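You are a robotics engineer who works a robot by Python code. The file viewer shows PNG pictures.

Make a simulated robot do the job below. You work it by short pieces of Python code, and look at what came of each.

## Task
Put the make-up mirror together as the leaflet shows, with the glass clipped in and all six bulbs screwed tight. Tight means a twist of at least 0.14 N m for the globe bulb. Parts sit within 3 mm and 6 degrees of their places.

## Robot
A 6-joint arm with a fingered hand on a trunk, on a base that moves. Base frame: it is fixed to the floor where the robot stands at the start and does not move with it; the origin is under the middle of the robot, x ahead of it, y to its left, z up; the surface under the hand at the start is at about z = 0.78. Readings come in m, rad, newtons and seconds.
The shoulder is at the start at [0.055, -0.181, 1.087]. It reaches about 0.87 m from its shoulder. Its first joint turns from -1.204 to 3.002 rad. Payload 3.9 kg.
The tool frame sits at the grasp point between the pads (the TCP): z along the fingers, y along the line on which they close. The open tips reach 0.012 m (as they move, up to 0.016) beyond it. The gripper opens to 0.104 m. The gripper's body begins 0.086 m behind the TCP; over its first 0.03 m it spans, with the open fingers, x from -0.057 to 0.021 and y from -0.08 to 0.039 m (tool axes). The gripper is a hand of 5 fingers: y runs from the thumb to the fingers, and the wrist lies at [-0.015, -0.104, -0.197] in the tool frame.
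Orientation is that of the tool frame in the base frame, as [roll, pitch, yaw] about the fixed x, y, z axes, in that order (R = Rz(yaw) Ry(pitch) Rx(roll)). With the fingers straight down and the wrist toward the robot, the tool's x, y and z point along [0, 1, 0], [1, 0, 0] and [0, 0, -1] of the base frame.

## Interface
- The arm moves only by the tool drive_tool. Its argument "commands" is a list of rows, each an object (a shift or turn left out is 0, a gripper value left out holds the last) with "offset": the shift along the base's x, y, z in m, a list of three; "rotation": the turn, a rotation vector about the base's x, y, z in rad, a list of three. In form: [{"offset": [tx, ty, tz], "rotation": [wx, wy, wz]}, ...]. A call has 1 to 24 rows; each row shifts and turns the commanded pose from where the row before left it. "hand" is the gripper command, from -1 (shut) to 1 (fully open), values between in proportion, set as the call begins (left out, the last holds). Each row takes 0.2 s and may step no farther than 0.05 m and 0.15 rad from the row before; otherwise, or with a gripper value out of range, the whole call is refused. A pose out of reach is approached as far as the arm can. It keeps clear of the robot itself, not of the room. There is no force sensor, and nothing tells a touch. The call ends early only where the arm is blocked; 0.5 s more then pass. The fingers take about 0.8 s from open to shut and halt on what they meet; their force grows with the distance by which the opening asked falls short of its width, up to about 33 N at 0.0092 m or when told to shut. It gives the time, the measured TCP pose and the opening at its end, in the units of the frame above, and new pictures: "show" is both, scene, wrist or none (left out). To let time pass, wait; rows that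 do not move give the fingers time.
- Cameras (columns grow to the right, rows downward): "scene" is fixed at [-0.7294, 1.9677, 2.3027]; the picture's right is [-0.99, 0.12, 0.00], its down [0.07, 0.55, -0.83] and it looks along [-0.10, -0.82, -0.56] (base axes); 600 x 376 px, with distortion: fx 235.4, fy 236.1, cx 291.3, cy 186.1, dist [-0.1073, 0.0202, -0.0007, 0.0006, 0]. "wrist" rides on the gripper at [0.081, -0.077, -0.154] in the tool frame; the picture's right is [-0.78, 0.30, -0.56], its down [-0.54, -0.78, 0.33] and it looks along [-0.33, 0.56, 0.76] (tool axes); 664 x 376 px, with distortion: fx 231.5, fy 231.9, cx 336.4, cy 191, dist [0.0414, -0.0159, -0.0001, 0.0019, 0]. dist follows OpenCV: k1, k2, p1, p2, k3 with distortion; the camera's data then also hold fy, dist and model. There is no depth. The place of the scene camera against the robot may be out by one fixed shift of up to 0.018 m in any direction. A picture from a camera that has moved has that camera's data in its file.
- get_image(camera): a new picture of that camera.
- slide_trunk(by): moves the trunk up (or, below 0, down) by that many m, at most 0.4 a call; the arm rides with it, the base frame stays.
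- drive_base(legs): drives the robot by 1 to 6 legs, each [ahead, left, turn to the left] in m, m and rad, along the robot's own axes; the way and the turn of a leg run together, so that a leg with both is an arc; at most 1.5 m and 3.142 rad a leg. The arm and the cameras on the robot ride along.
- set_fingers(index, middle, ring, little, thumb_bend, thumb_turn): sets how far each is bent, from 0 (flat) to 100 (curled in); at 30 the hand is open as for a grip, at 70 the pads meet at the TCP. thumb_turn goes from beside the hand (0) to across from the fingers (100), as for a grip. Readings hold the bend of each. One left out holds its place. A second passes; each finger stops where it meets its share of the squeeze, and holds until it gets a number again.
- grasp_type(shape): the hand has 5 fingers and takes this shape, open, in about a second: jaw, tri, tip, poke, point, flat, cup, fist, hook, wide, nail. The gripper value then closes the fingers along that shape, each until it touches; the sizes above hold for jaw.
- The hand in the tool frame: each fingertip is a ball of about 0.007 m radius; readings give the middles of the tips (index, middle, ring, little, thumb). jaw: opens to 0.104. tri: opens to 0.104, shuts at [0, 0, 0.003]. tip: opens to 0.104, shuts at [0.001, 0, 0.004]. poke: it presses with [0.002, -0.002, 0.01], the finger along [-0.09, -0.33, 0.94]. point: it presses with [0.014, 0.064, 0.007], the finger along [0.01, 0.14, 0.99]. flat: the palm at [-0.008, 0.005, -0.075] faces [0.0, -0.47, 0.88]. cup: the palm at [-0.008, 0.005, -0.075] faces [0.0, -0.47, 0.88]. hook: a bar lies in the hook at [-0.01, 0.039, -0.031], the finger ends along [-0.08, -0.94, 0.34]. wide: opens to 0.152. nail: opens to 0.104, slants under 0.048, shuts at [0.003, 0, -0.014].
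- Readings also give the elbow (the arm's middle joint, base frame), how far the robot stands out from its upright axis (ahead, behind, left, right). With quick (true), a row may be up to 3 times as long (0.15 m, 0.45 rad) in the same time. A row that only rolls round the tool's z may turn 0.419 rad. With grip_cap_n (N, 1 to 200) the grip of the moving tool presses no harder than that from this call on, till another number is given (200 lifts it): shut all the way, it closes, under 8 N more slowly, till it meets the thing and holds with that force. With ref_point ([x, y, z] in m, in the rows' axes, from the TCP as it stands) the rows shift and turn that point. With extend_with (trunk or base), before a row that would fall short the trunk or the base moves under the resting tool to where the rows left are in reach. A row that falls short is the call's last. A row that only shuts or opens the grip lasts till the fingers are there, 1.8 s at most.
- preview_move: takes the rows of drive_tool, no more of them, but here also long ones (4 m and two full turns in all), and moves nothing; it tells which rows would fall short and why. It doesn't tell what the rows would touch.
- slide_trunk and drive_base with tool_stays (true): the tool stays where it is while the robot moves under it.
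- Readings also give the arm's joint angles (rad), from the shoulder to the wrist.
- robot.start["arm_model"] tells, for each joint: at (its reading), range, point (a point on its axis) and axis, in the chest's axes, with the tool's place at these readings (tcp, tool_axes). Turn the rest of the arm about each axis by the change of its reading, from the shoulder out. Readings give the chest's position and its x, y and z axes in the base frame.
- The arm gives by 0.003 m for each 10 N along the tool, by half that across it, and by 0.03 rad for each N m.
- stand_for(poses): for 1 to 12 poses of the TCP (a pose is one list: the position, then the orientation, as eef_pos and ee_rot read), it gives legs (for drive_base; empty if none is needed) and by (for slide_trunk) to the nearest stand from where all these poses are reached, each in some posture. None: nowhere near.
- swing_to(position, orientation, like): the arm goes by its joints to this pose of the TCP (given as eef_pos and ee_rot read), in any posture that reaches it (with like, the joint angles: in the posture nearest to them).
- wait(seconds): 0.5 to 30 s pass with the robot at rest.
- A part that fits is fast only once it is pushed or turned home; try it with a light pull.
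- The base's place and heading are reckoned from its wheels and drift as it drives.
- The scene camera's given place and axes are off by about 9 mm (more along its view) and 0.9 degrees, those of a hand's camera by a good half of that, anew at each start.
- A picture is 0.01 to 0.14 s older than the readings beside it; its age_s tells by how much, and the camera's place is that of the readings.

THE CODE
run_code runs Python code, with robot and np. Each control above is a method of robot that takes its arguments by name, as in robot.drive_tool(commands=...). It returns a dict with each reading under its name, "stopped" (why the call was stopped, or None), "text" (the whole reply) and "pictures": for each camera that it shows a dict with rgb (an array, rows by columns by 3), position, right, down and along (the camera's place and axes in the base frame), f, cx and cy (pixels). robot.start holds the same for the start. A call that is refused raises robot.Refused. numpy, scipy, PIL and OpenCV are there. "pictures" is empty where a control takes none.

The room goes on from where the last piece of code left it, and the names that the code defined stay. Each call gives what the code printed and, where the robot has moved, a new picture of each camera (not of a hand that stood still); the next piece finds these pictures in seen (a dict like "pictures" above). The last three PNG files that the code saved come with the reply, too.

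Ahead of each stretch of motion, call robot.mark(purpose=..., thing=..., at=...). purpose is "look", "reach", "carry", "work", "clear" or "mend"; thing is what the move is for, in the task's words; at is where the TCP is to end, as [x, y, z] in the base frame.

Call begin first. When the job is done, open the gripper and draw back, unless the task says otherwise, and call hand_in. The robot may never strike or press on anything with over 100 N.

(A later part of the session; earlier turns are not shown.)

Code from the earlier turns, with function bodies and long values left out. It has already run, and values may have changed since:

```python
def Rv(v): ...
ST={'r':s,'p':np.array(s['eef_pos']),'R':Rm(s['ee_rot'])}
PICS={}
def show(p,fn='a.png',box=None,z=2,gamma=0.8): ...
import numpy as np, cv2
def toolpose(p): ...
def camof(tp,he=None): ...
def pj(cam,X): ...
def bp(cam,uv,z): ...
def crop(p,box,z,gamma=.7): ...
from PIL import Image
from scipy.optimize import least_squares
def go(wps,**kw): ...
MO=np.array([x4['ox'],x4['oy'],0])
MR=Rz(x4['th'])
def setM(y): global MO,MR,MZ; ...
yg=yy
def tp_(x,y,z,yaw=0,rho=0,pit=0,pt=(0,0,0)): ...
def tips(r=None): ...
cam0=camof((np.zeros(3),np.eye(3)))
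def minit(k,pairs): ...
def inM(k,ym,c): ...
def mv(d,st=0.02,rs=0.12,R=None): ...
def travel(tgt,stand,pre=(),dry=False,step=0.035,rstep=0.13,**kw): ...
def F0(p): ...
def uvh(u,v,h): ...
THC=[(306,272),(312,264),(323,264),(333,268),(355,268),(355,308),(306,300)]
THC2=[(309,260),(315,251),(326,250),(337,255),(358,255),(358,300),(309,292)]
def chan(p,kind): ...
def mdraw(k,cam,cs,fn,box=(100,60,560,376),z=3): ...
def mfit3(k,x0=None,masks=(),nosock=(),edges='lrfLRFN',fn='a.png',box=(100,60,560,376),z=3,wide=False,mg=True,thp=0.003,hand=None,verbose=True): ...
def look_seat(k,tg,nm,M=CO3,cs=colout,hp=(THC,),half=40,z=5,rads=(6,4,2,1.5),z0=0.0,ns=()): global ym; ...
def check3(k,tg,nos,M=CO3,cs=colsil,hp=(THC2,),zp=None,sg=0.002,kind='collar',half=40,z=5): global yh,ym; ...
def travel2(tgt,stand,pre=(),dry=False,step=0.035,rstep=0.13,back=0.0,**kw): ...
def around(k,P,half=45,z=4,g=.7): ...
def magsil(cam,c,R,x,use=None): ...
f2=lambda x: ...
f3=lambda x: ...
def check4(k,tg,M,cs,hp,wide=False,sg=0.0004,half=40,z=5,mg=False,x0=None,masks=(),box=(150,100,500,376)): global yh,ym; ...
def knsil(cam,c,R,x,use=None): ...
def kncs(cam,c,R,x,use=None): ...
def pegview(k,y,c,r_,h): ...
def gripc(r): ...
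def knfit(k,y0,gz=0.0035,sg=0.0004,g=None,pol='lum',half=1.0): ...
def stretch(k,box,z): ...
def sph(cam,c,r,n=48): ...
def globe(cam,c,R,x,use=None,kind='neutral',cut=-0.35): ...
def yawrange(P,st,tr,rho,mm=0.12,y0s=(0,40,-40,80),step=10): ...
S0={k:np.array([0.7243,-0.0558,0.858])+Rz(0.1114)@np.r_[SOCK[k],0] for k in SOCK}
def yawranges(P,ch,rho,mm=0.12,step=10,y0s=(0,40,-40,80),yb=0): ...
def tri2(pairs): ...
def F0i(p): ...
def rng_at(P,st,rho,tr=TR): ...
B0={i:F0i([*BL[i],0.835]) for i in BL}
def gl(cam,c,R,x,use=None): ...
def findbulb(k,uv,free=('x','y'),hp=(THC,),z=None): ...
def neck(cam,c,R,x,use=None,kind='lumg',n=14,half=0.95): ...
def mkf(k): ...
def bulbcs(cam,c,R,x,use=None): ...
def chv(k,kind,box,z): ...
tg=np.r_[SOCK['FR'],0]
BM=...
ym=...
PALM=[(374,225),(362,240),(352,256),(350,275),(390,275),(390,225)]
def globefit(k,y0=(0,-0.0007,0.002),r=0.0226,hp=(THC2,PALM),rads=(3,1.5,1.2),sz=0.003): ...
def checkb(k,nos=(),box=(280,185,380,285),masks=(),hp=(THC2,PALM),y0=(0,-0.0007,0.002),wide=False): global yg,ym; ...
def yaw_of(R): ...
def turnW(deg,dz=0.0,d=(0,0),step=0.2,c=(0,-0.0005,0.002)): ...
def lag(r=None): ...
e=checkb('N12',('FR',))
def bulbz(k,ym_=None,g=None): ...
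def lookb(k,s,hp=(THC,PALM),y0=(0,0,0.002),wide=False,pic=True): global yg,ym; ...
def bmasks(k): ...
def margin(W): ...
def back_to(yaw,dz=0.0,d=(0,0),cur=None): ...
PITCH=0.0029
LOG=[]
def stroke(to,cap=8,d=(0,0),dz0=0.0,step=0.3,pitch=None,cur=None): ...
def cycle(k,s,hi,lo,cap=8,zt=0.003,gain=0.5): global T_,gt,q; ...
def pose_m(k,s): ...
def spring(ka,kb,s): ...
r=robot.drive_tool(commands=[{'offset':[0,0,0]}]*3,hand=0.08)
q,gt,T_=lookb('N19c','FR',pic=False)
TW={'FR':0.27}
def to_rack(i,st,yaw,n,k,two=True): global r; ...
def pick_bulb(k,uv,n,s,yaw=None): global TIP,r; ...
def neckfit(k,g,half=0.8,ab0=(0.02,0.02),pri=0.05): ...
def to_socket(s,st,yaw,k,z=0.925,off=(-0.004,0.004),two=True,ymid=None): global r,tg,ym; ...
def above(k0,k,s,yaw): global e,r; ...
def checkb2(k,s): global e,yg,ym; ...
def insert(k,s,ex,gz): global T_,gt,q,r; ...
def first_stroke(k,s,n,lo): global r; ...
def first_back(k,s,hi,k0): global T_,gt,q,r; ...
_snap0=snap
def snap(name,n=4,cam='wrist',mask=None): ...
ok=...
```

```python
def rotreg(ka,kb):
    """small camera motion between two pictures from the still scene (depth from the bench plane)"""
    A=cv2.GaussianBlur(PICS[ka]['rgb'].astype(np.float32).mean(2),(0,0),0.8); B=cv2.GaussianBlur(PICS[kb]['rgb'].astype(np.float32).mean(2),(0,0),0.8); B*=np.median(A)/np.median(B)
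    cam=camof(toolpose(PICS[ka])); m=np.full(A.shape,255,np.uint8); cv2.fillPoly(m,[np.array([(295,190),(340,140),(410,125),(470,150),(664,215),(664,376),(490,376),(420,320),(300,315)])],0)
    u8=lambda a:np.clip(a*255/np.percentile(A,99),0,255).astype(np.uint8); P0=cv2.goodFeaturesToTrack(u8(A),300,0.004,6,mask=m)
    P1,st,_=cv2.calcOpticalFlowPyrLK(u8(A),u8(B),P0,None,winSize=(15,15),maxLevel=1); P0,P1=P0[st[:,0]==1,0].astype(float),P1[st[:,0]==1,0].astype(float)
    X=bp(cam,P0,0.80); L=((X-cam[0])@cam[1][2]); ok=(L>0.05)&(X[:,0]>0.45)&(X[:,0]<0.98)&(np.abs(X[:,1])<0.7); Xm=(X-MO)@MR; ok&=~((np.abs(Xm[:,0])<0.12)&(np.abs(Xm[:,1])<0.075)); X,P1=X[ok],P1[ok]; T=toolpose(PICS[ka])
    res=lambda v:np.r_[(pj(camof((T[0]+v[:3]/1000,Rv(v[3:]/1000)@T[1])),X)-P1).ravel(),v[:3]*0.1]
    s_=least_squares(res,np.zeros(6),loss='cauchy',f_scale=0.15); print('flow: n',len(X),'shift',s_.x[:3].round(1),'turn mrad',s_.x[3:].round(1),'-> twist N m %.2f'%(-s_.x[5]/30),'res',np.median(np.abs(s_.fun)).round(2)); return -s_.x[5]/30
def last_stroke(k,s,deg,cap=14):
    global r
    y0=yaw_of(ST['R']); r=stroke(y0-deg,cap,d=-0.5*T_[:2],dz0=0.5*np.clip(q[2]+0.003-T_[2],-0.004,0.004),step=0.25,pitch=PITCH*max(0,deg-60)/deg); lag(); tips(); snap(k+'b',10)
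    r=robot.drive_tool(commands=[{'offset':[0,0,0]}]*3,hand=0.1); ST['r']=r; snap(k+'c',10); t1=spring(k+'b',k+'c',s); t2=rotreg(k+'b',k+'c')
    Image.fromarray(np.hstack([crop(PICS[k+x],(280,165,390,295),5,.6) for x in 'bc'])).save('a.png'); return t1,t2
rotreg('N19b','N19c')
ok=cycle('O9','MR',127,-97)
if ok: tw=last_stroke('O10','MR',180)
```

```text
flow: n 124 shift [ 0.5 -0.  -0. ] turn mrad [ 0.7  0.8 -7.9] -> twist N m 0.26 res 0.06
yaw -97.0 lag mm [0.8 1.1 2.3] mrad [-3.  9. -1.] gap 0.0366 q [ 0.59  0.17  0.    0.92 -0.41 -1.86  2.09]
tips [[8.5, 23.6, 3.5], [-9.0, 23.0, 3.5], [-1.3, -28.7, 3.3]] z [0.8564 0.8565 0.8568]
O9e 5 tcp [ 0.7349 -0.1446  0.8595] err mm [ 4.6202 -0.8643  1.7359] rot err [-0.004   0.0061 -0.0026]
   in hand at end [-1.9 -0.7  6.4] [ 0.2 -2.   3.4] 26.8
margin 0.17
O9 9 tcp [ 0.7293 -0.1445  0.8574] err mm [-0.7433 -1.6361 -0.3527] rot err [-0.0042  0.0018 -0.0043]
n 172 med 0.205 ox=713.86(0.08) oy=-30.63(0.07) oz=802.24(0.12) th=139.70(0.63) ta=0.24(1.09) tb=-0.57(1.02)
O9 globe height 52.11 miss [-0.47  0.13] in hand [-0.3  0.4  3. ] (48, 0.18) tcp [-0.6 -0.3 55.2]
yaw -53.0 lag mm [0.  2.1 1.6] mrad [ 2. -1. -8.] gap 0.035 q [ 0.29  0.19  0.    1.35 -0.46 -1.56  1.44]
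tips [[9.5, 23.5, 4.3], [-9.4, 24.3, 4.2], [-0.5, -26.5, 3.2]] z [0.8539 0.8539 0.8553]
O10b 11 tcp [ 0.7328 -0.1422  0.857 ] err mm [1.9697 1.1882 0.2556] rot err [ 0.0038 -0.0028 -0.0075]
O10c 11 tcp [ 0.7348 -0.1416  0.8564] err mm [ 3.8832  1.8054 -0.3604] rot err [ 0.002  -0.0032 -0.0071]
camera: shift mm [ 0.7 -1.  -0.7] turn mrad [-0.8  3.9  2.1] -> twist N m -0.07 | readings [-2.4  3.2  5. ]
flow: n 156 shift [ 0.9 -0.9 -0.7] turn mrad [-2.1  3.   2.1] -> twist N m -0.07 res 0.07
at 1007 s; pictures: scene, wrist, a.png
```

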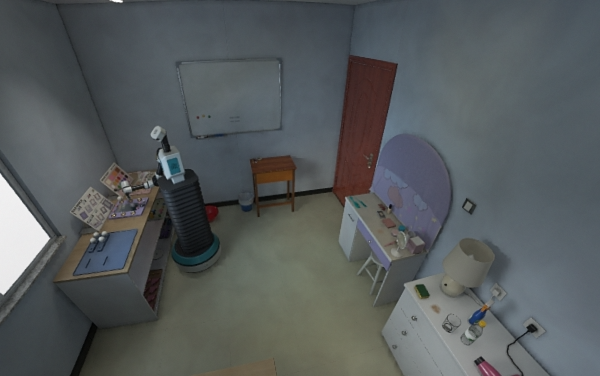

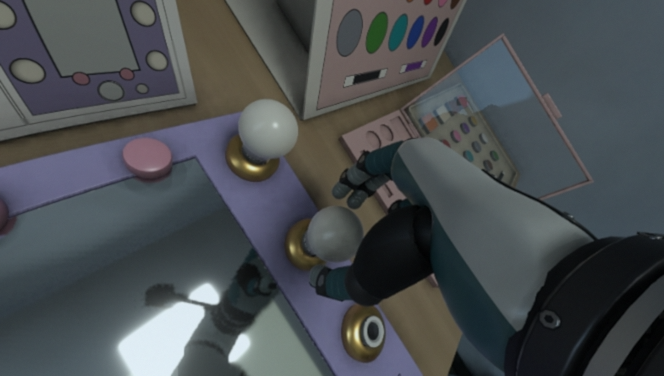

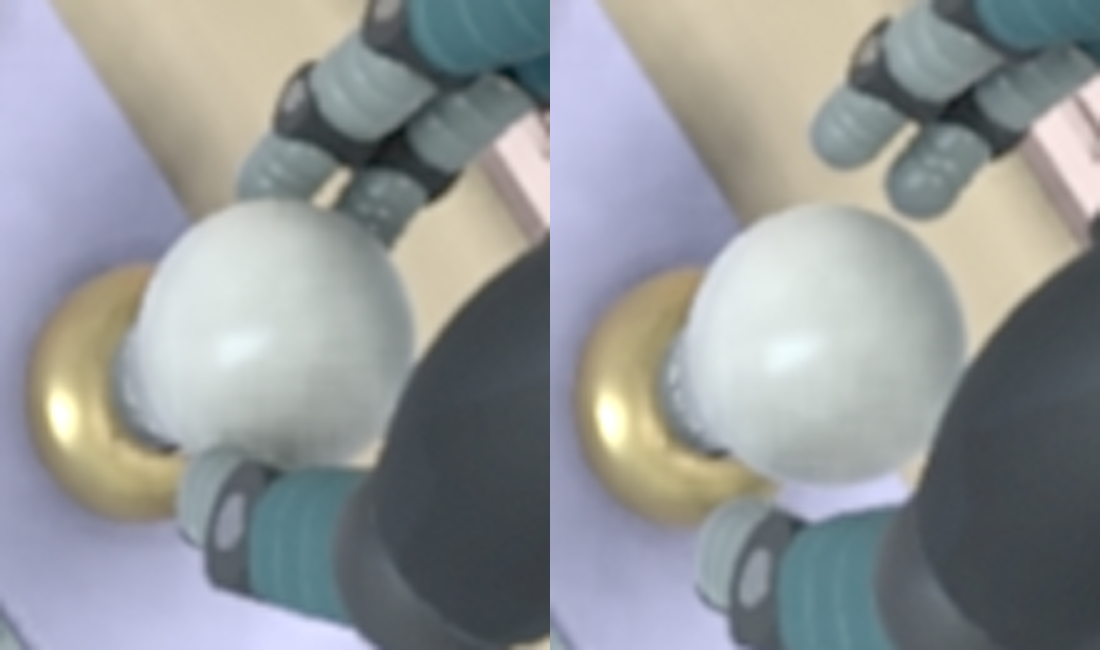

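```python
def twist(k,s,deg=30,cap=14,d=(0,0,0)):
    global r
    pre=[mv(np.array(d)/2),mv(d),mv(d)]; p0=ST['p'].copy(); ST['p']=pre[-1][0]; W=turnW(-deg,0,step=0.1); m=margin(W); ST['p']=p0
    if m<0.05: print('NOT MOVED',m); return
    r=go(pre+W,hand=-1,grip_cap_n=cap,quiet=True); lag(); tips(); snap(k+'b',10)
    r=robot.drive_tool(commands=[{'offset':[0,0,0]}]*3,hand=0.1); ST['r']=r; lag(); snap(k+'c',10); t1=spring(k+'b',k+'c',s); t2=rotreg(k+'b',k+'c')
    Image.fromarray(np.hstack([crop(PICS[k+x],(280,165,390,295),5,.6) for x in 'bc'])).save('a.png'); return t1,t2
g=globefit('O10c',(0,0,0.003),hp=(THC,PALM),sz=0.0002); print(g*1000); d=MR.T@ST['R']@(g-[0,-0.0005,0.003]); d[2]=-0.0005; print(d*1000)
tw=twist('O11','MR',40,d=np.clip(d,-0.002,0.002))
```

```text
[-1.3886 -2.0714  3.0075]
[-1.9763  0.7013 -0.5   ]
yaw -93.0 lag mm [-0.1  1.1  0.8] mrad [-1.  3.  3.] gap 0.0352 q [ 0.54  0.16  0.    0.98 -0.43 -1.84  2.03]
tips [[10.5, 24.0, 3.8], [-8.9, 24.9, 2.5], [-4.0, -26.9, 3.3]] z [0.8531 0.8544 0.8538]
O11b 11 tcp [ 0.7308 -0.1437  0.8559] err mm [ 2.2887 -0.5733 -0.3638] rot err [-0.001   0.0006  0.0018]
yaw -93.0 lag mm [1.  0.2 2. ] mrad [-2.  1. -4.] gap 0.0575 q [ 0.55  0.16  0.    0.98 -0.43 -1.84  2.04]
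O11c 11 tcp [ 0.7315 -0.1433  0.8569] err mm [ 3.041  -0.1389  0.642 ] rot err [ 0.0006  0.0008 -0.0052]
camera: shift mm [ 0.8 -0.5  0.8] turn mrad [ 0.4  0.4 -6.9] -> twist N m 0.23 | readings [-0.1 -2.  -7. ]
flow: n 161 shift [ 0.8 -0.5  0.8] turn mrad [ 0.4 -0.1 -7. ] -> twist N m 0.23 res 0.12
at 1011 s; pictures: scene, wrist, a.png
```

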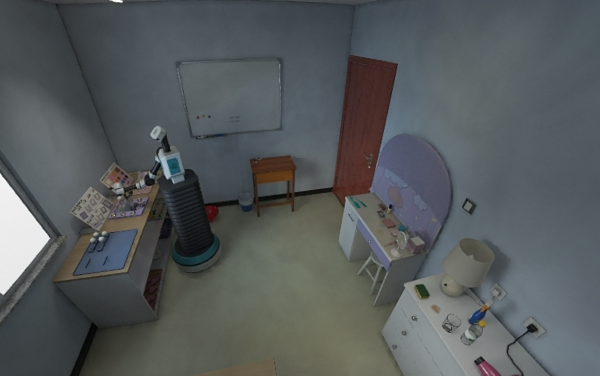

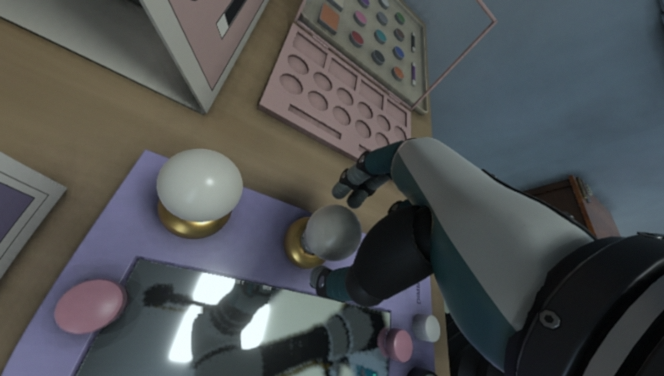

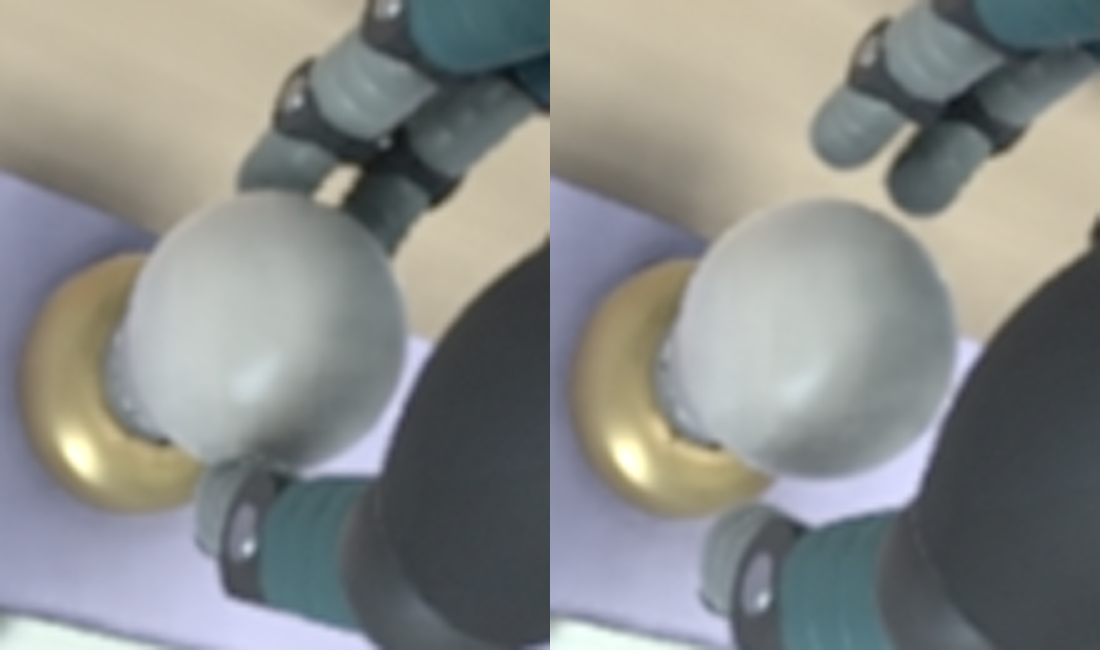

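```python
DONE=['FR','MR']; TW['MR']=0.23
for st in [(0.11,0.28,0.75),(0.11,0.25,0.7),(0.12,0.22,0.65)]: print('b1',st,rng_at(B0[1],st,0),rng_at(B0[1]+[0,0,0.09],st,0))
for st in [(0.1,0.05,0.4),(0.08,0.05,0.45),(0.06,0.05,0.5),(0.1,0.1,0.4),(0.1,0.12,0.3),(0.12,0.15,0.3)]: print('NR',st,rng_at(S0['NR'],st,0),rng_at(S0['NR']+[0,0,0.07],st,0))
def to_rack(i,st,yaw,n,k,two=True,mid=None):
    global r
    robot.mark(purpose='clear',thing=f'globe bulb {n-1}',at=[round(float(v),3) for v in ST['p']+[0,0,0.05]])
    c=F0(B0[i]); t=tp_(c[0]-0.003,c[1]-0.002,0.905,yaw,-0.3)
    r=go([(ST['p']+[0,0,0.048],ST['R'],0.024)],quiet=True,hand=0.13,grip_cap_n=30)
    robot.mark(purpose='reach',thing=f'globe bulb {n}',at=[round(float(c[0]),3),round(float(c[1]),3),0.836])
    if st: r=(travel2 if two else travel)(t,uvh(*st),rstep=0.145)
    else:
        W=(mid or [])+[t+(0.04,0.145)]; m=margin(W); print('margin',m.round(2)); r=go(W,smooth=1) if m>0.03 else None
    if r: p=snap(k,8); show(p,'a.png'); print('expect at',pj(camof(toolpose(p)),c[None]))
to_rack(1,(0.11,0.25,0.7),48,3,'P1',two=False)
```

```text
b1 (0.11, 0.28, 0.75) (-37, 92) (-62, 112)
b1 (0.11, 0.25, 0.7) (-24, 80) (-19, 105)
b1 (0.12, 0.22, 0.65) (22, 77) (27, 97)
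NR (0.1, 0.05, 0.4) (-97, 122) (-72, 112)
NR (0.08, 0.05, 0.45) (-99, 125) (-74, 115)
NR (0.06, 0.05, 0.5) (-101, 123) (-71, 118)
NR (0.1, 0.1, 0.4) (-102, 127) (-77, 112)
NR (0.1, 0.12, 0.3) (-127, 107) (-87, 102)
NR (0.12, 0.15, 0.3) (-117, 107) (-87, 102)
arm to [0.792 0.044 0.905] yaw 38.9 margin 0.05 hand path x [0.79 0.79 0.78 0.77 0.76 0.75 0.74 0.73 0.71] base u max 0.119
t 1018.6 pos [0.7117, 0.4415, 0.9041] rot [-3.134, -0.003, 2.396] gap 0.0579 q [0.553, 0.157, 0.0, 1.257, 0.241, -1.178, -0.166] stopped None
[0.0629, 0.2608, 0.72] 
P1 9 tcp [0.7104 0.4419 0.9043] err mm [-1.3242  0.4035  0.2119] rot err [0.0011 0.0039 0.0025]
expect at [[301.866  231.6192]]
at 1019 s; pictures: scene, wrist, a.png
```

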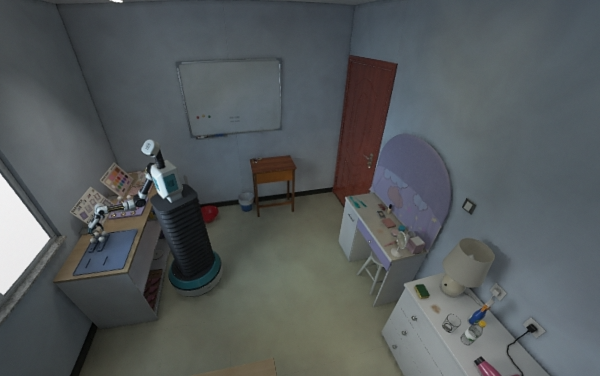

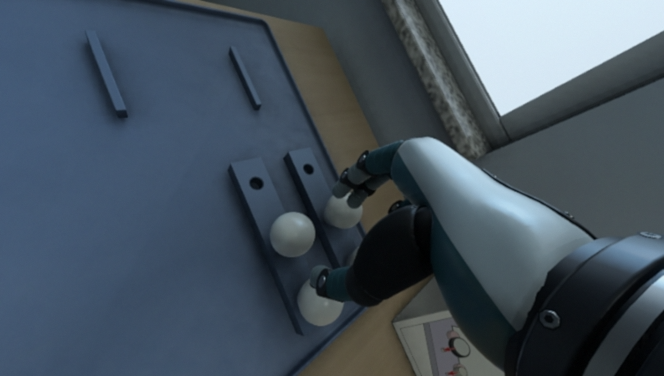

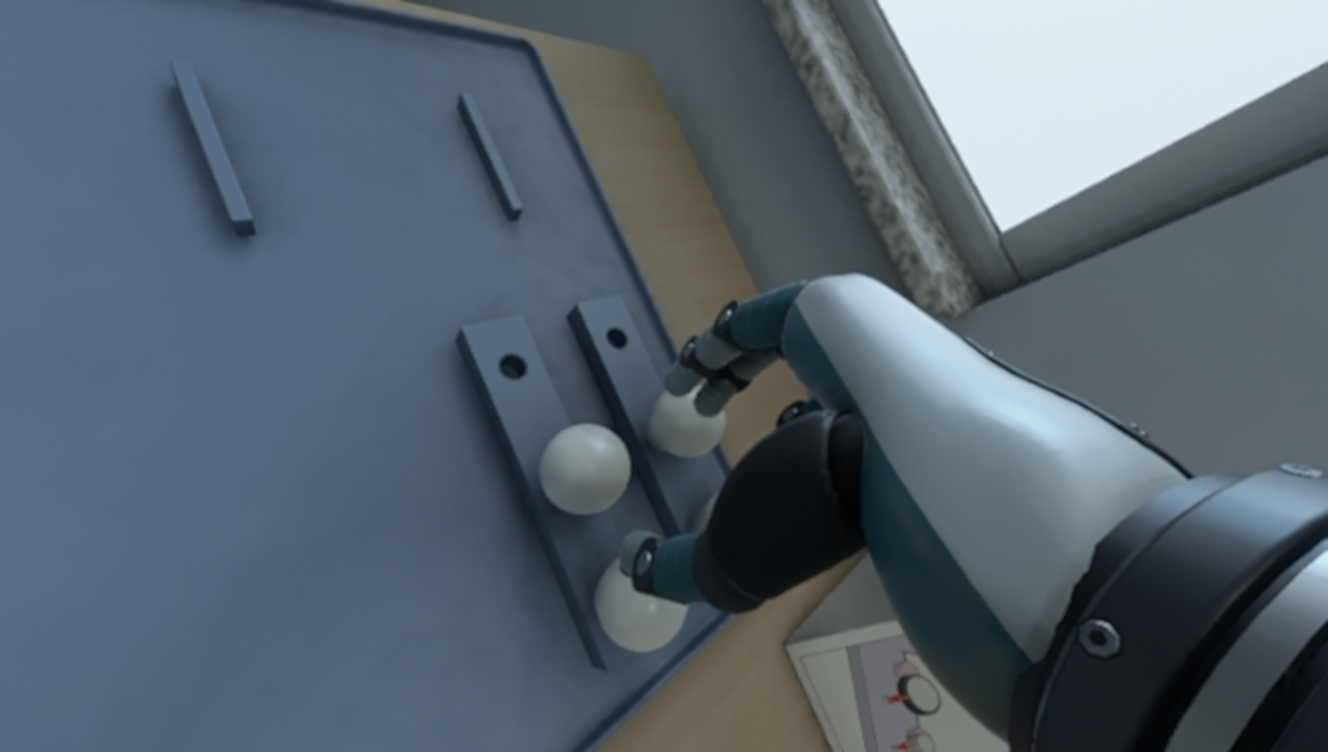

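```python
ok=pick_bulb('P1',(293,234),3,'NR',yaw=55)
if ok: g=globefit('P1l',sz=0.0003); print(g*1000,neckfit('P1l',g),neckfit('P1g',globefit('P1g',sz=0.0003)))
```

```text
n 48 med 0.325 x=-0.63(0.11) y=0.11(0.09)
[0.7048 0.4521 0.8335]
P1d 9 tcp [0.7057 0.4526 0.8382] err mm [-0.8772  0.2476  1.9368] rot err [0.0001 0.004  0.0029]
n 40 med 0.151 x=0.66(0.17) y=-0.37(0.17) z=1.15(0.29)
tips [[8.3, 26.1, 4.1], [-9.6, 26.4, 3.7], [-0.3, -27.2, 3.2]] z [0.8346 0.835  0.8359]
P1g 7 tcp [0.7046 0.4533 0.8386] err mm [-1.9076  0.9043  1.368 ] rot err [0.0023 0.0074 0.0031]
tips [[8.5, 25.3, 4.2], [-9.6, 26.4, 3.7], [-0.3, -27.2, 3.2]] z [0.8841 0.8845 0.8854]
P1l 11 tcp [0.7033 0.4531 0.8869] err mm [-3.2704  0.735  -0.3489] rot err [0.0024 0.0048 0.0014]
n 33 med 0.09 x=0.06(0.25) y=-1.79(0.37) z=2.19(0.49) a=23.09(11.07) b=34.47(6.83)
lifted [-0.6 -0.7  4.7] (37, 0.12)
[-0.6207 -0.7001  4.6643] (array([ 0.0138, -0.0338]), 20) (array([-0.0117,  0.0183]), 24)
at 1024 s; pictures: scene, wrist, a.png
```

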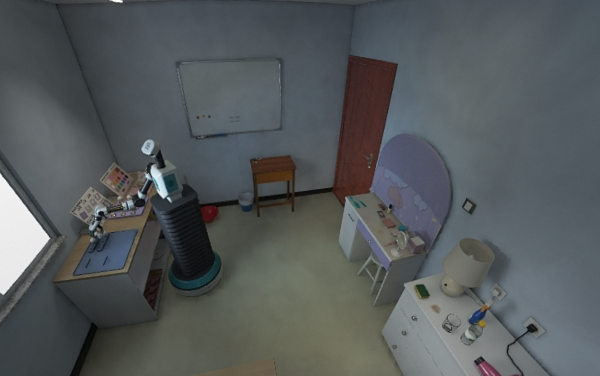

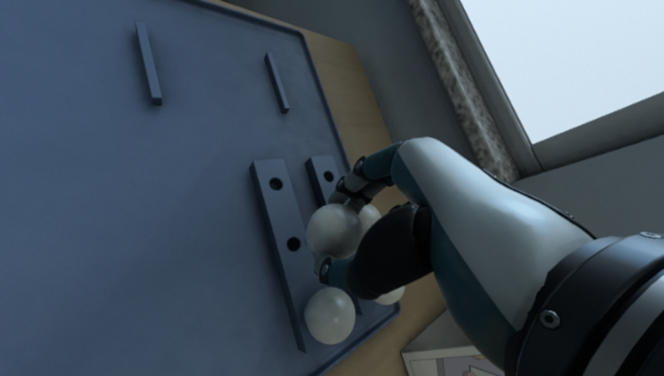

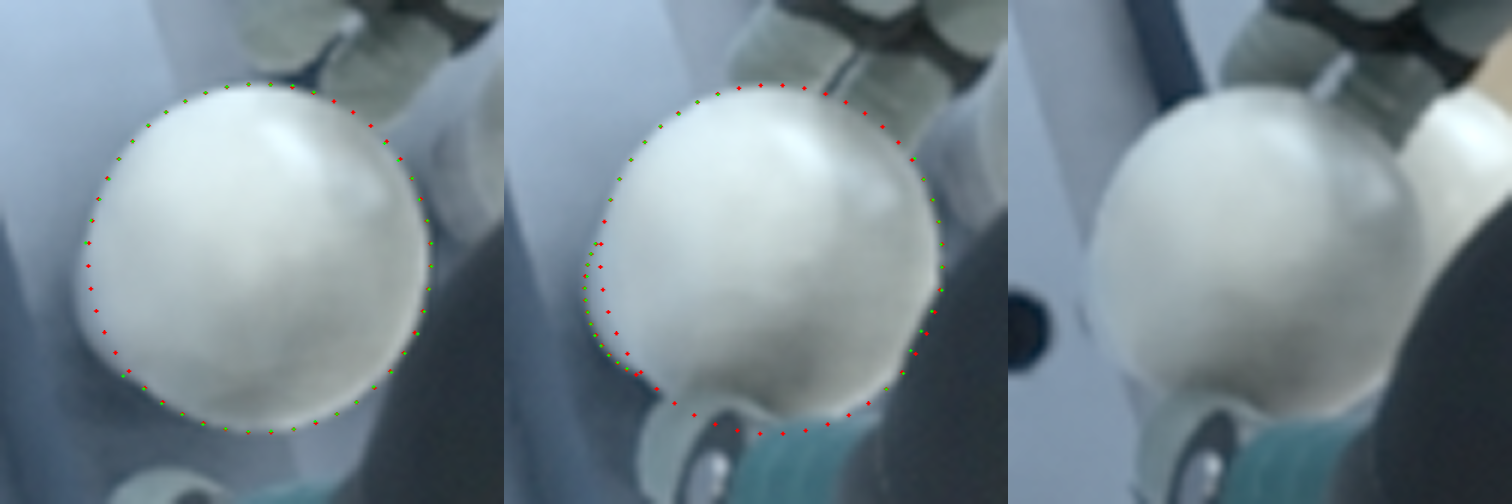

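```python
TIP=np.array([0.0,-0.001,0.0495])
to_socket('NR',(0.1,0.1,0.4),108,'P2',two=False)
```

```text
arm to [0.671 0.16  0.925] yaw -235.3 margin 0.24 hand path x [0.67 0.67 0.67 0.67 0.66 0.65 0.65 0.64 0.63] base u max 0.093
t 1029.0 pos [0.6333, -0.1528, 0.9277] rot [-3.141, 0.0, -2.818] gap 0.0376 q [0.356, 0.874, 0.0, 1.255, 1.461, -1.761, -1.59] stopped None
[0.0723, 0.1178, 0.436] 
tips [[8.5, 25.3, 4.2], [-10.0, 25.0, 4.4], [-0.3, -27.2, 3.2]] z [0.9235 0.9233 0.9245]
P2 11 tcp [ 0.6299 -0.1542  0.9262] err mm [-3.4209 -1.3622 -1.4581] rot err [-0.0032  0.0032 -0.0017]
n 182 med 0.322 ox=712.46(0.08) oy=-29.57(0.11) oz=798.56(0.20) th=141.05(0.93) ta=17.09(2.32) tb=-14.45(1.37)
[ 0.5 -2.5  2. ] [ 0.5243  2.8249 81.5092]
at 1029 s; pictures: scene, wrist, a.png
```

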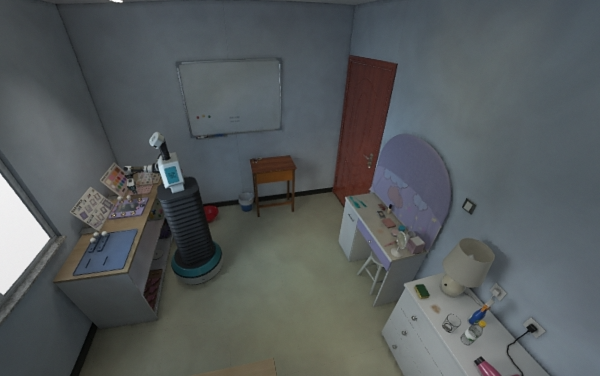

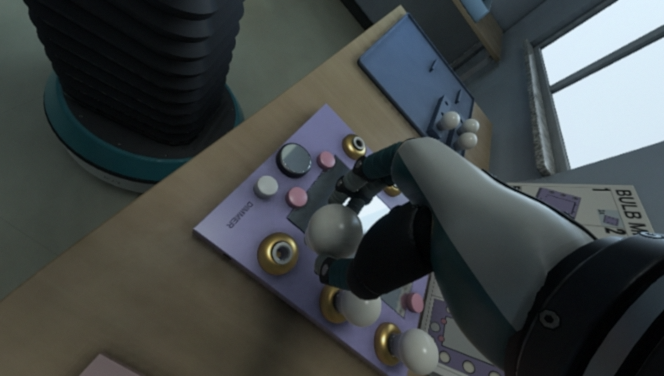

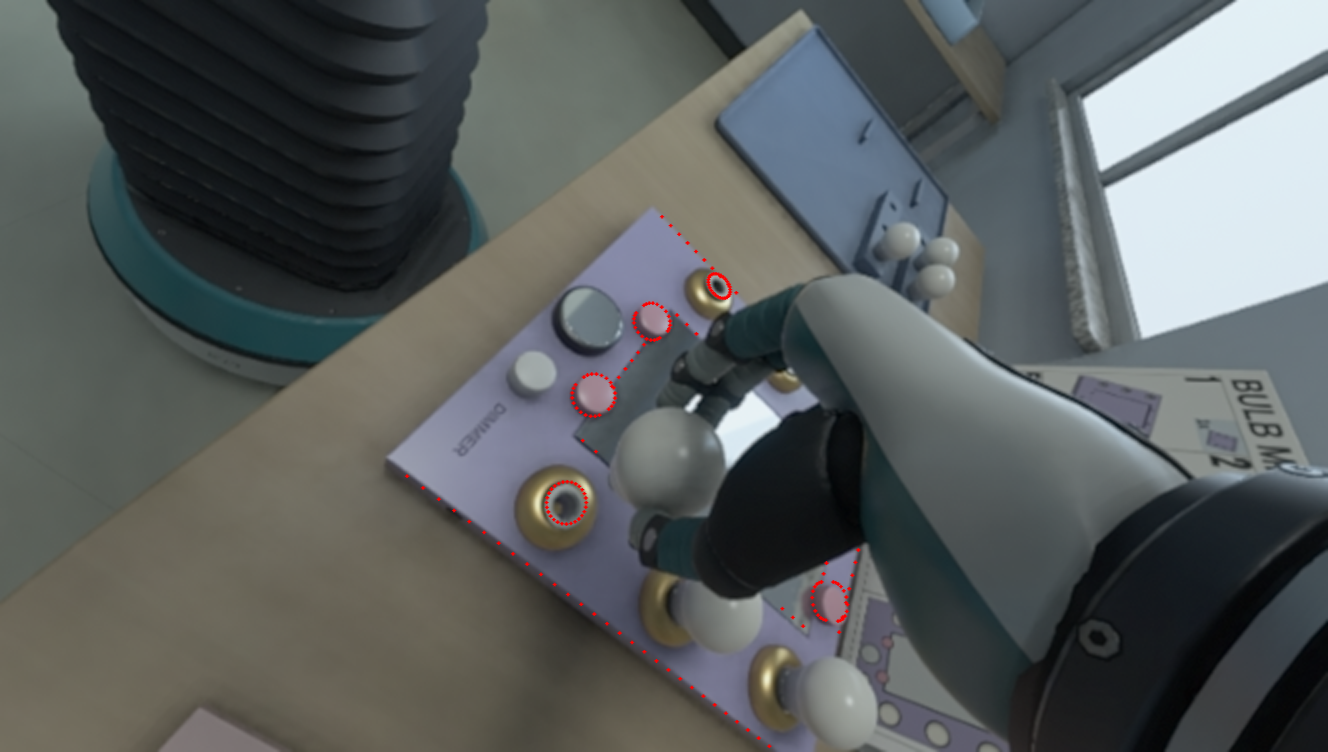

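```python
x0=minit('P2',[((-0.09846,-0.11453,0.0179),(281.3,253)),((-0.09846,0.11453,0.0179),(359,143)),((0.12366,-0.04223,0.011),(415.5,302))]); print(x0)
ym=mfit3('P2',dict(x0,oz=0.802),masks=[BM]+bmasks('P2'),mg=False,nosock=tuple(DONE),edges='lfLRFN',box=(180,90,470,376),z=3); print((inM('P2',ym,TIP)[0]-tg)*1000)
```

```text
{'ox': np.float64(0.7106317553211483), 'oy': np.float64(-0.035963371687134316), 'oz': np.float64(0.8022419546001742), 'th': np.float64(0.1366089305752769), 'ta': 0, 'tb': 0}
n 155 med 0.237 ox=712.18(0.09) oy=-33.59(0.25) oz=801.48(0.23) th=140.92(0.79) ta=1.65(1.90) tb=-1.05(1.31)
[ 0.1484  5.6746 75.5546]
at 1029 s; pictures: a.png
```

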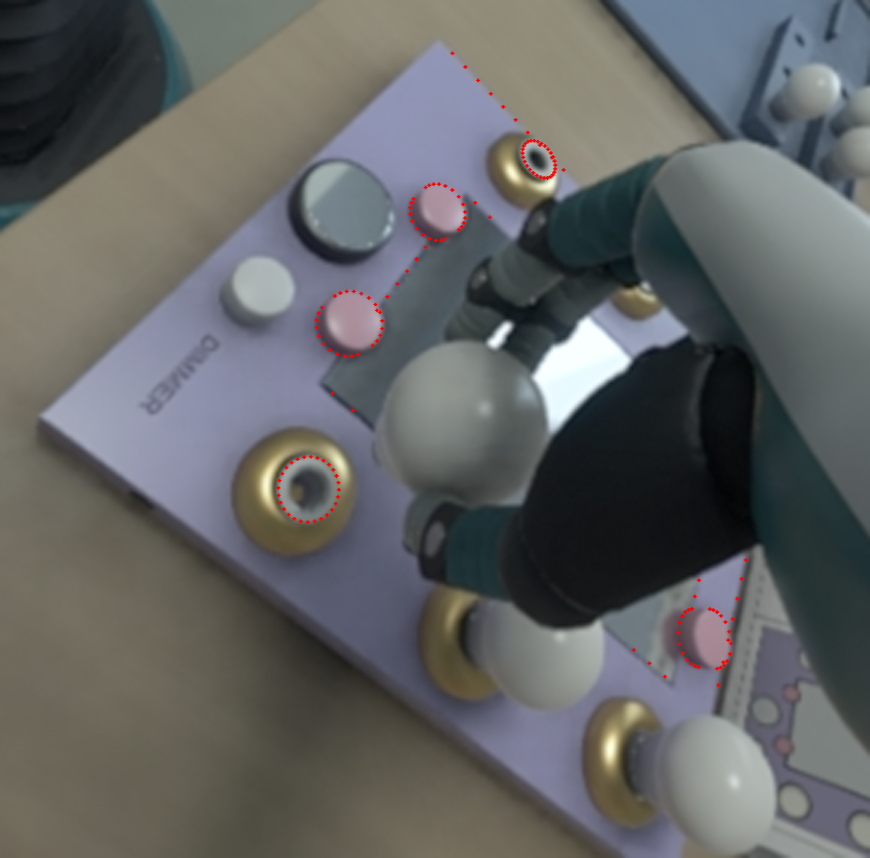

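```python
def checkb2(k,s):
    global ym,yg,e
    ym=mfit3(k,masks=[BM]+bmasks(k),mg=False,nosock=tuple(DONE)+(s,),fn='b.png',box=(100,20,500,376),z=2); yg=globefit(k,TIP-[0,0,0.047],sz=0.0003); ab,n=neckfit(k,yg); e=inM(k,ym,TIP)[0]-tg
    print('in hand',(yg*1000).round(1),'neck ab',(ab*1000).round(0),n,'globe',((inM(k,ym,yg)[0]-tg)*1000).round(1),'tip',(e*1000).round(1),'tcp',((inM(k,ym,[0,0,0])[0]-tg)*1000).round(1))
    Image.fromarray(np.hstack([crop(PICS[k],(280,190,360,270),7,.6),cv2.resize(neckfit.im,(448,560)),crop(PICS['N6'],(280,190,360,270),7,.6)])).save('a.png')
TIP=np.array([-0.0007,-0.0012,0.0515]); above('P2','P3','NR',120)
```

```text
margin 0.12
yaw 120.0 lag mm [-1.9  1.2 -2.2] mrad [-3.  1.  5.] gap 0.0376 q [ 0.51  0.72  0.    0.96  1.2  -1.87 -1.95]
P3 11 tcp [ 0.6305 -0.1593  0.8758] err mm [-2.4894 -0.8647 -0.8574] rot err [-0.0065  0.0027  0.0003]
n 78 med 0.104 ox=714.14(0.09) oy=-34.24(0.10) oz=803.07(0.14) th=139.92(0.83) ta=-3.90(1.79) tb=1.00(1.11)
in hand [-0.6 -0.9  4.5] neck ab [ 8. 32.] 19 globe [-1.1  1.4 67.6] tip [-0.9  0.8 20.7] tcp [-2.   2.  72.1]
at 1031 s; pictures: scene, wrist, b.png, a.png
```

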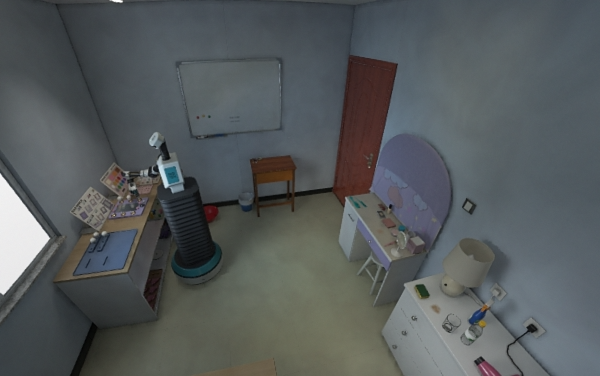

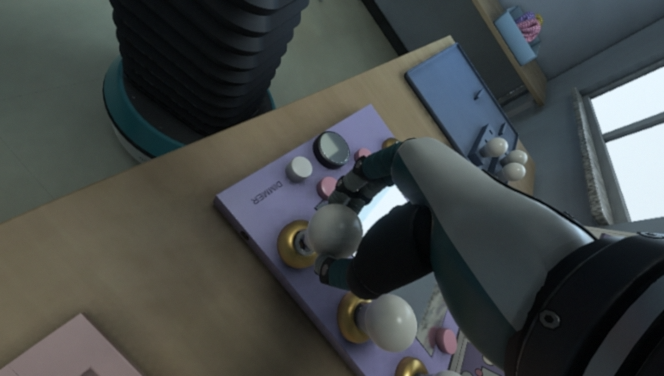

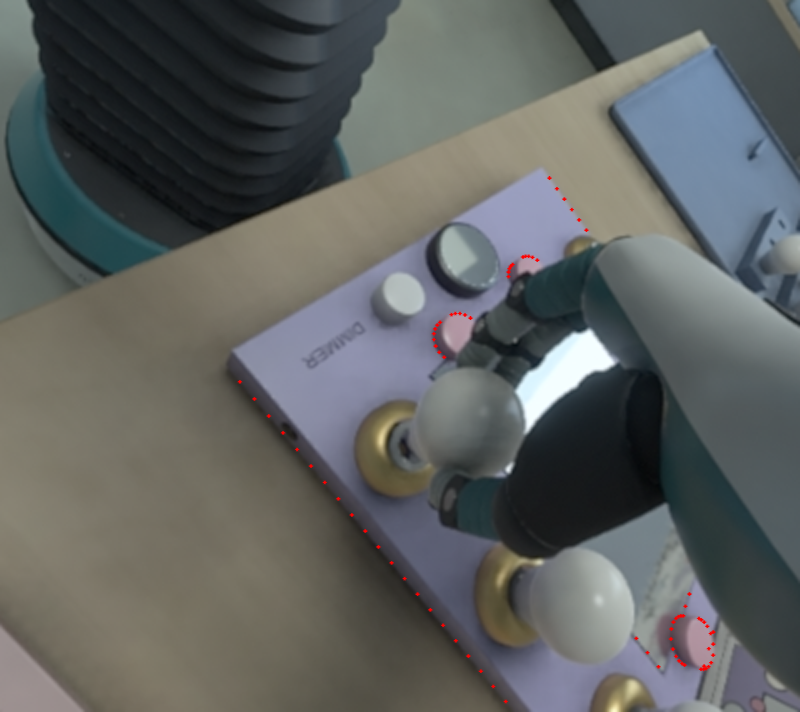

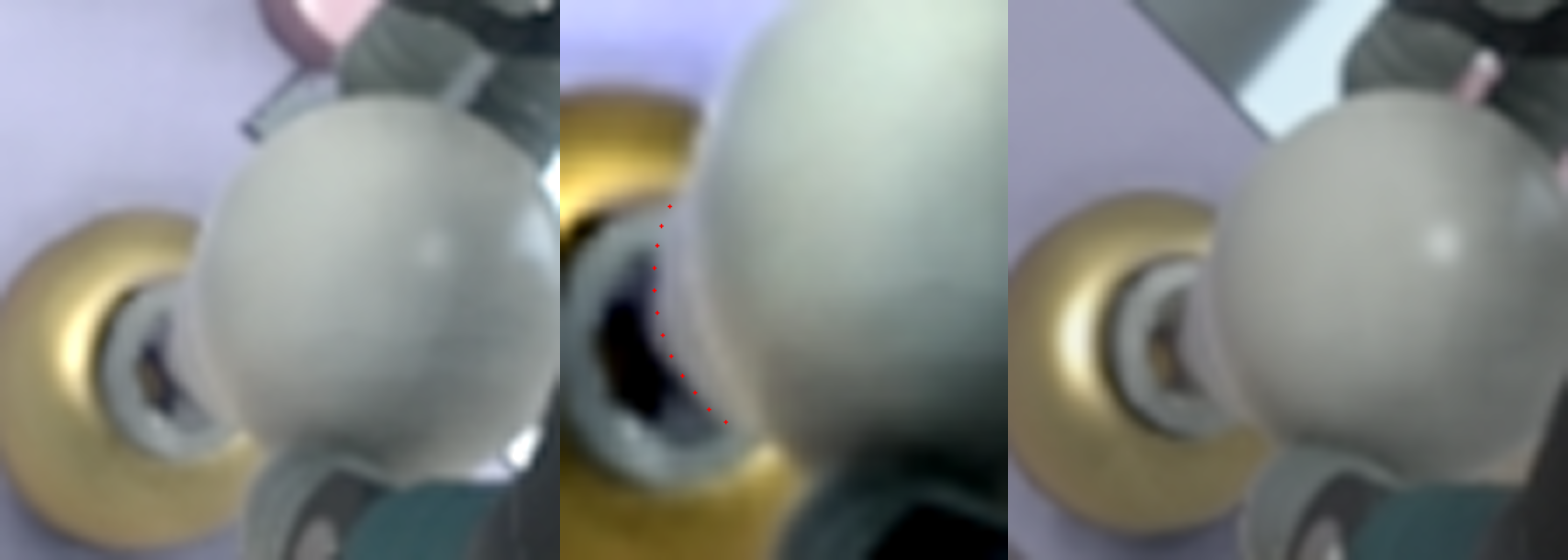

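```python
setM(dict(ym,ta=0,tb=0)); insert('P4','NR',(-0.0011,0.0011),0.0676)
```

```text
yaw 120.0 lag mm [ 0.2  1.7 -0.1] mrad [-3.  1.  5.] gap 0.0374 q [ 0.54  0.71  0.    0.9   1.16 -1.86 -2.  ]
tips [[8.5, 25.3, 4.2], [-8.9, 26.2, 3.5], [-0.3, -27.2, 3.2]] z [0.8628 0.8635 0.8642]
P4 9 tcp [ 0.6314 -0.1601  0.8665] err mm [-2.7729 -0.7125 -0.8902] rot err [-0.0048  0.0032  0.0018]
n 76 med 0.11 ox=713.14(0.10) oy=-33.44(0.10) oz=802.39(0.13) th=142.38(0.99) ta=-2.78(1.74) tb=1.04(1.15)
P4 globe height 59.24 miss [ 0.21 -0.09] in hand [-0.4 -0.8  4.4] (37, 0.11) tcp [-0.5  0.6 63.6]
neck ab [12.  6.] 20 globe by grip [ 0.3  0.2 58.8]
at 1032 s; pictures: scene, wrist, a.png
```

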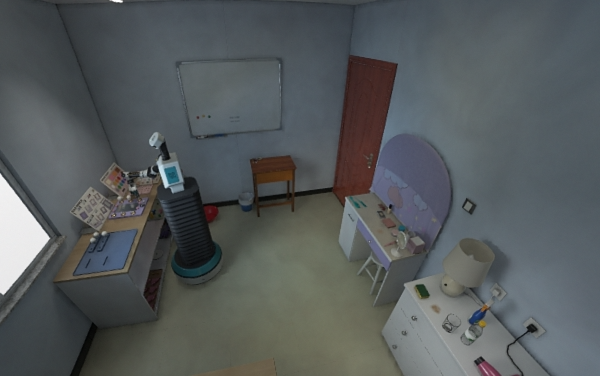

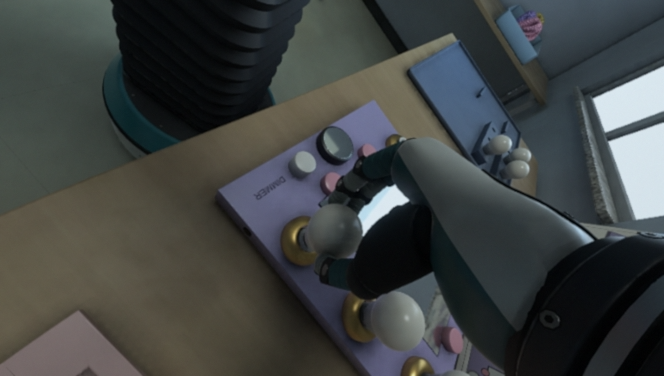

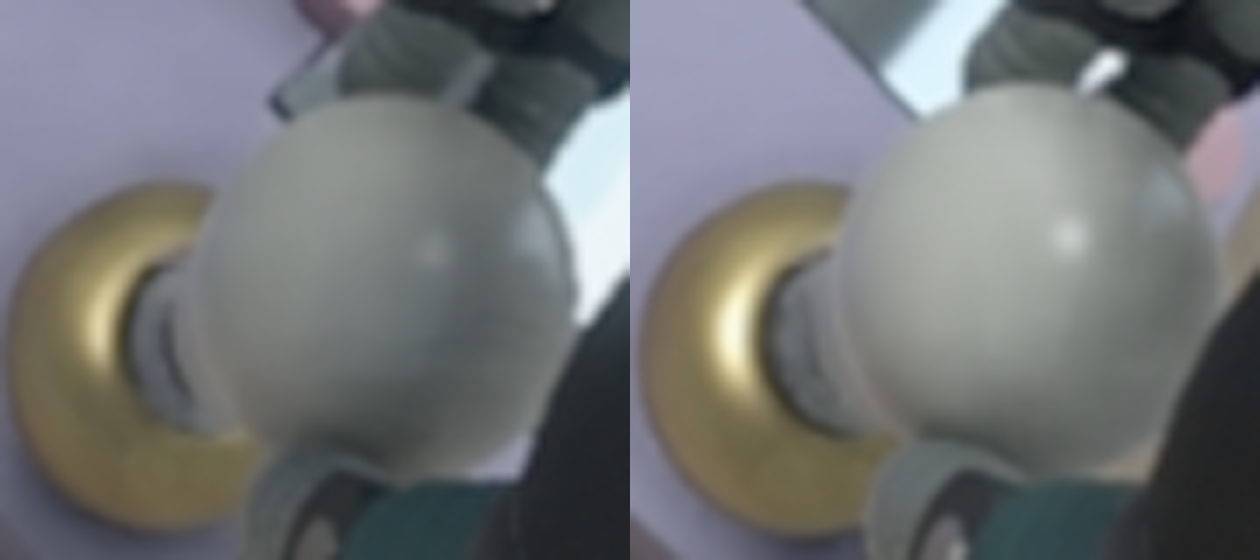

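```python
def first_stroke(k,s,n,lo,push=0.0018):
    global r
    robot.mark(purpose='work',thing=f'globe bulb {n} (screw it in)',at=[round(float(v),3) for v in ST['p']-[0,0,0.009]])
    c=(gt[0],gt[1],0.002); p0,R0=ST['p'].copy(),ST['R'].copy(); deg=lo-yaw_of(R0)
    W1=turnW(-30,-push,step=0.18,c=c); ST['p'],ST['R']=W1[-1][:2]; W2=turnW(deg+30,PITCH*(deg+30)/360,step=0.28,c=c); ST['p'],ST['R']=p0,R0
    m=margin(W1+W2); print('margin',m.round(2))
    if m<0.05: print('NOT MOVED'); return
    r=go(W1+W2,quiet=True); lag(); tips(); snap(k+'a',6); ga=globefit(k+'a',gt,sz=0.0002)
    r=go([mv([0,0,0.005],0.0025)],hand=-1,grip_cap_n=3,quiet=True); lag(); tips(); snap(k+'b',6); gb=globefit(k+'b',gt,sz=0.0002)
    print('globe px',pj(cam0,np.array([ga,gb])).round(2).tolist())
    Image.fromarray(np.hstack([crop(PICS[k+x],(280,185,380,285),7,.6) for x in 'ab'])).save('a.png')
first_stroke('P5','NR',3,-104)
```

```text
margin 0.11
yaw -104.0 lag mm [-1.8  2.   0.8] mrad [-4. -2.  3.] gap 0.0382 q [ 0.36  0.35  0.    1.23 -0.25 -1.92  2.02]
tips [[8.5, 25.3, 4.2], [-8.7, 24.7, 3.1], [-1.3, -28.5, 3.3]] z [0.8606 0.8616 0.8615]
P5a 7 tcp [ 0.6367 -0.1607  0.8637] err mm [ 1.5269  0.1416 -0.3242] rot err [-0.0044 -0.0089  0.0015]
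yaw -104.0 lag mm [-1.1  2.  -0.6] mrad [0. 3. 7.] gap 0.0372 q [ 0.36  0.35  0.    1.23 -0.24 -1.93  2.01]
tips [[8.1, 25.4, 4.1], [-8.8, 26.0, 4.2], [0.1, -28.0, 2.8]] z [0.8642 0.8641 0.8657]
P5b 7 tcp [ 0.6375 -0.16    0.8677] err mm [ 2.241   0.9217 -1.2757] rot err [ 0.0009 -0.      0.0051]
globe px [[334.59, 232.16], [333.27, 233.6]]
at 1037 s; pictures: scene, wrist, a.png
```

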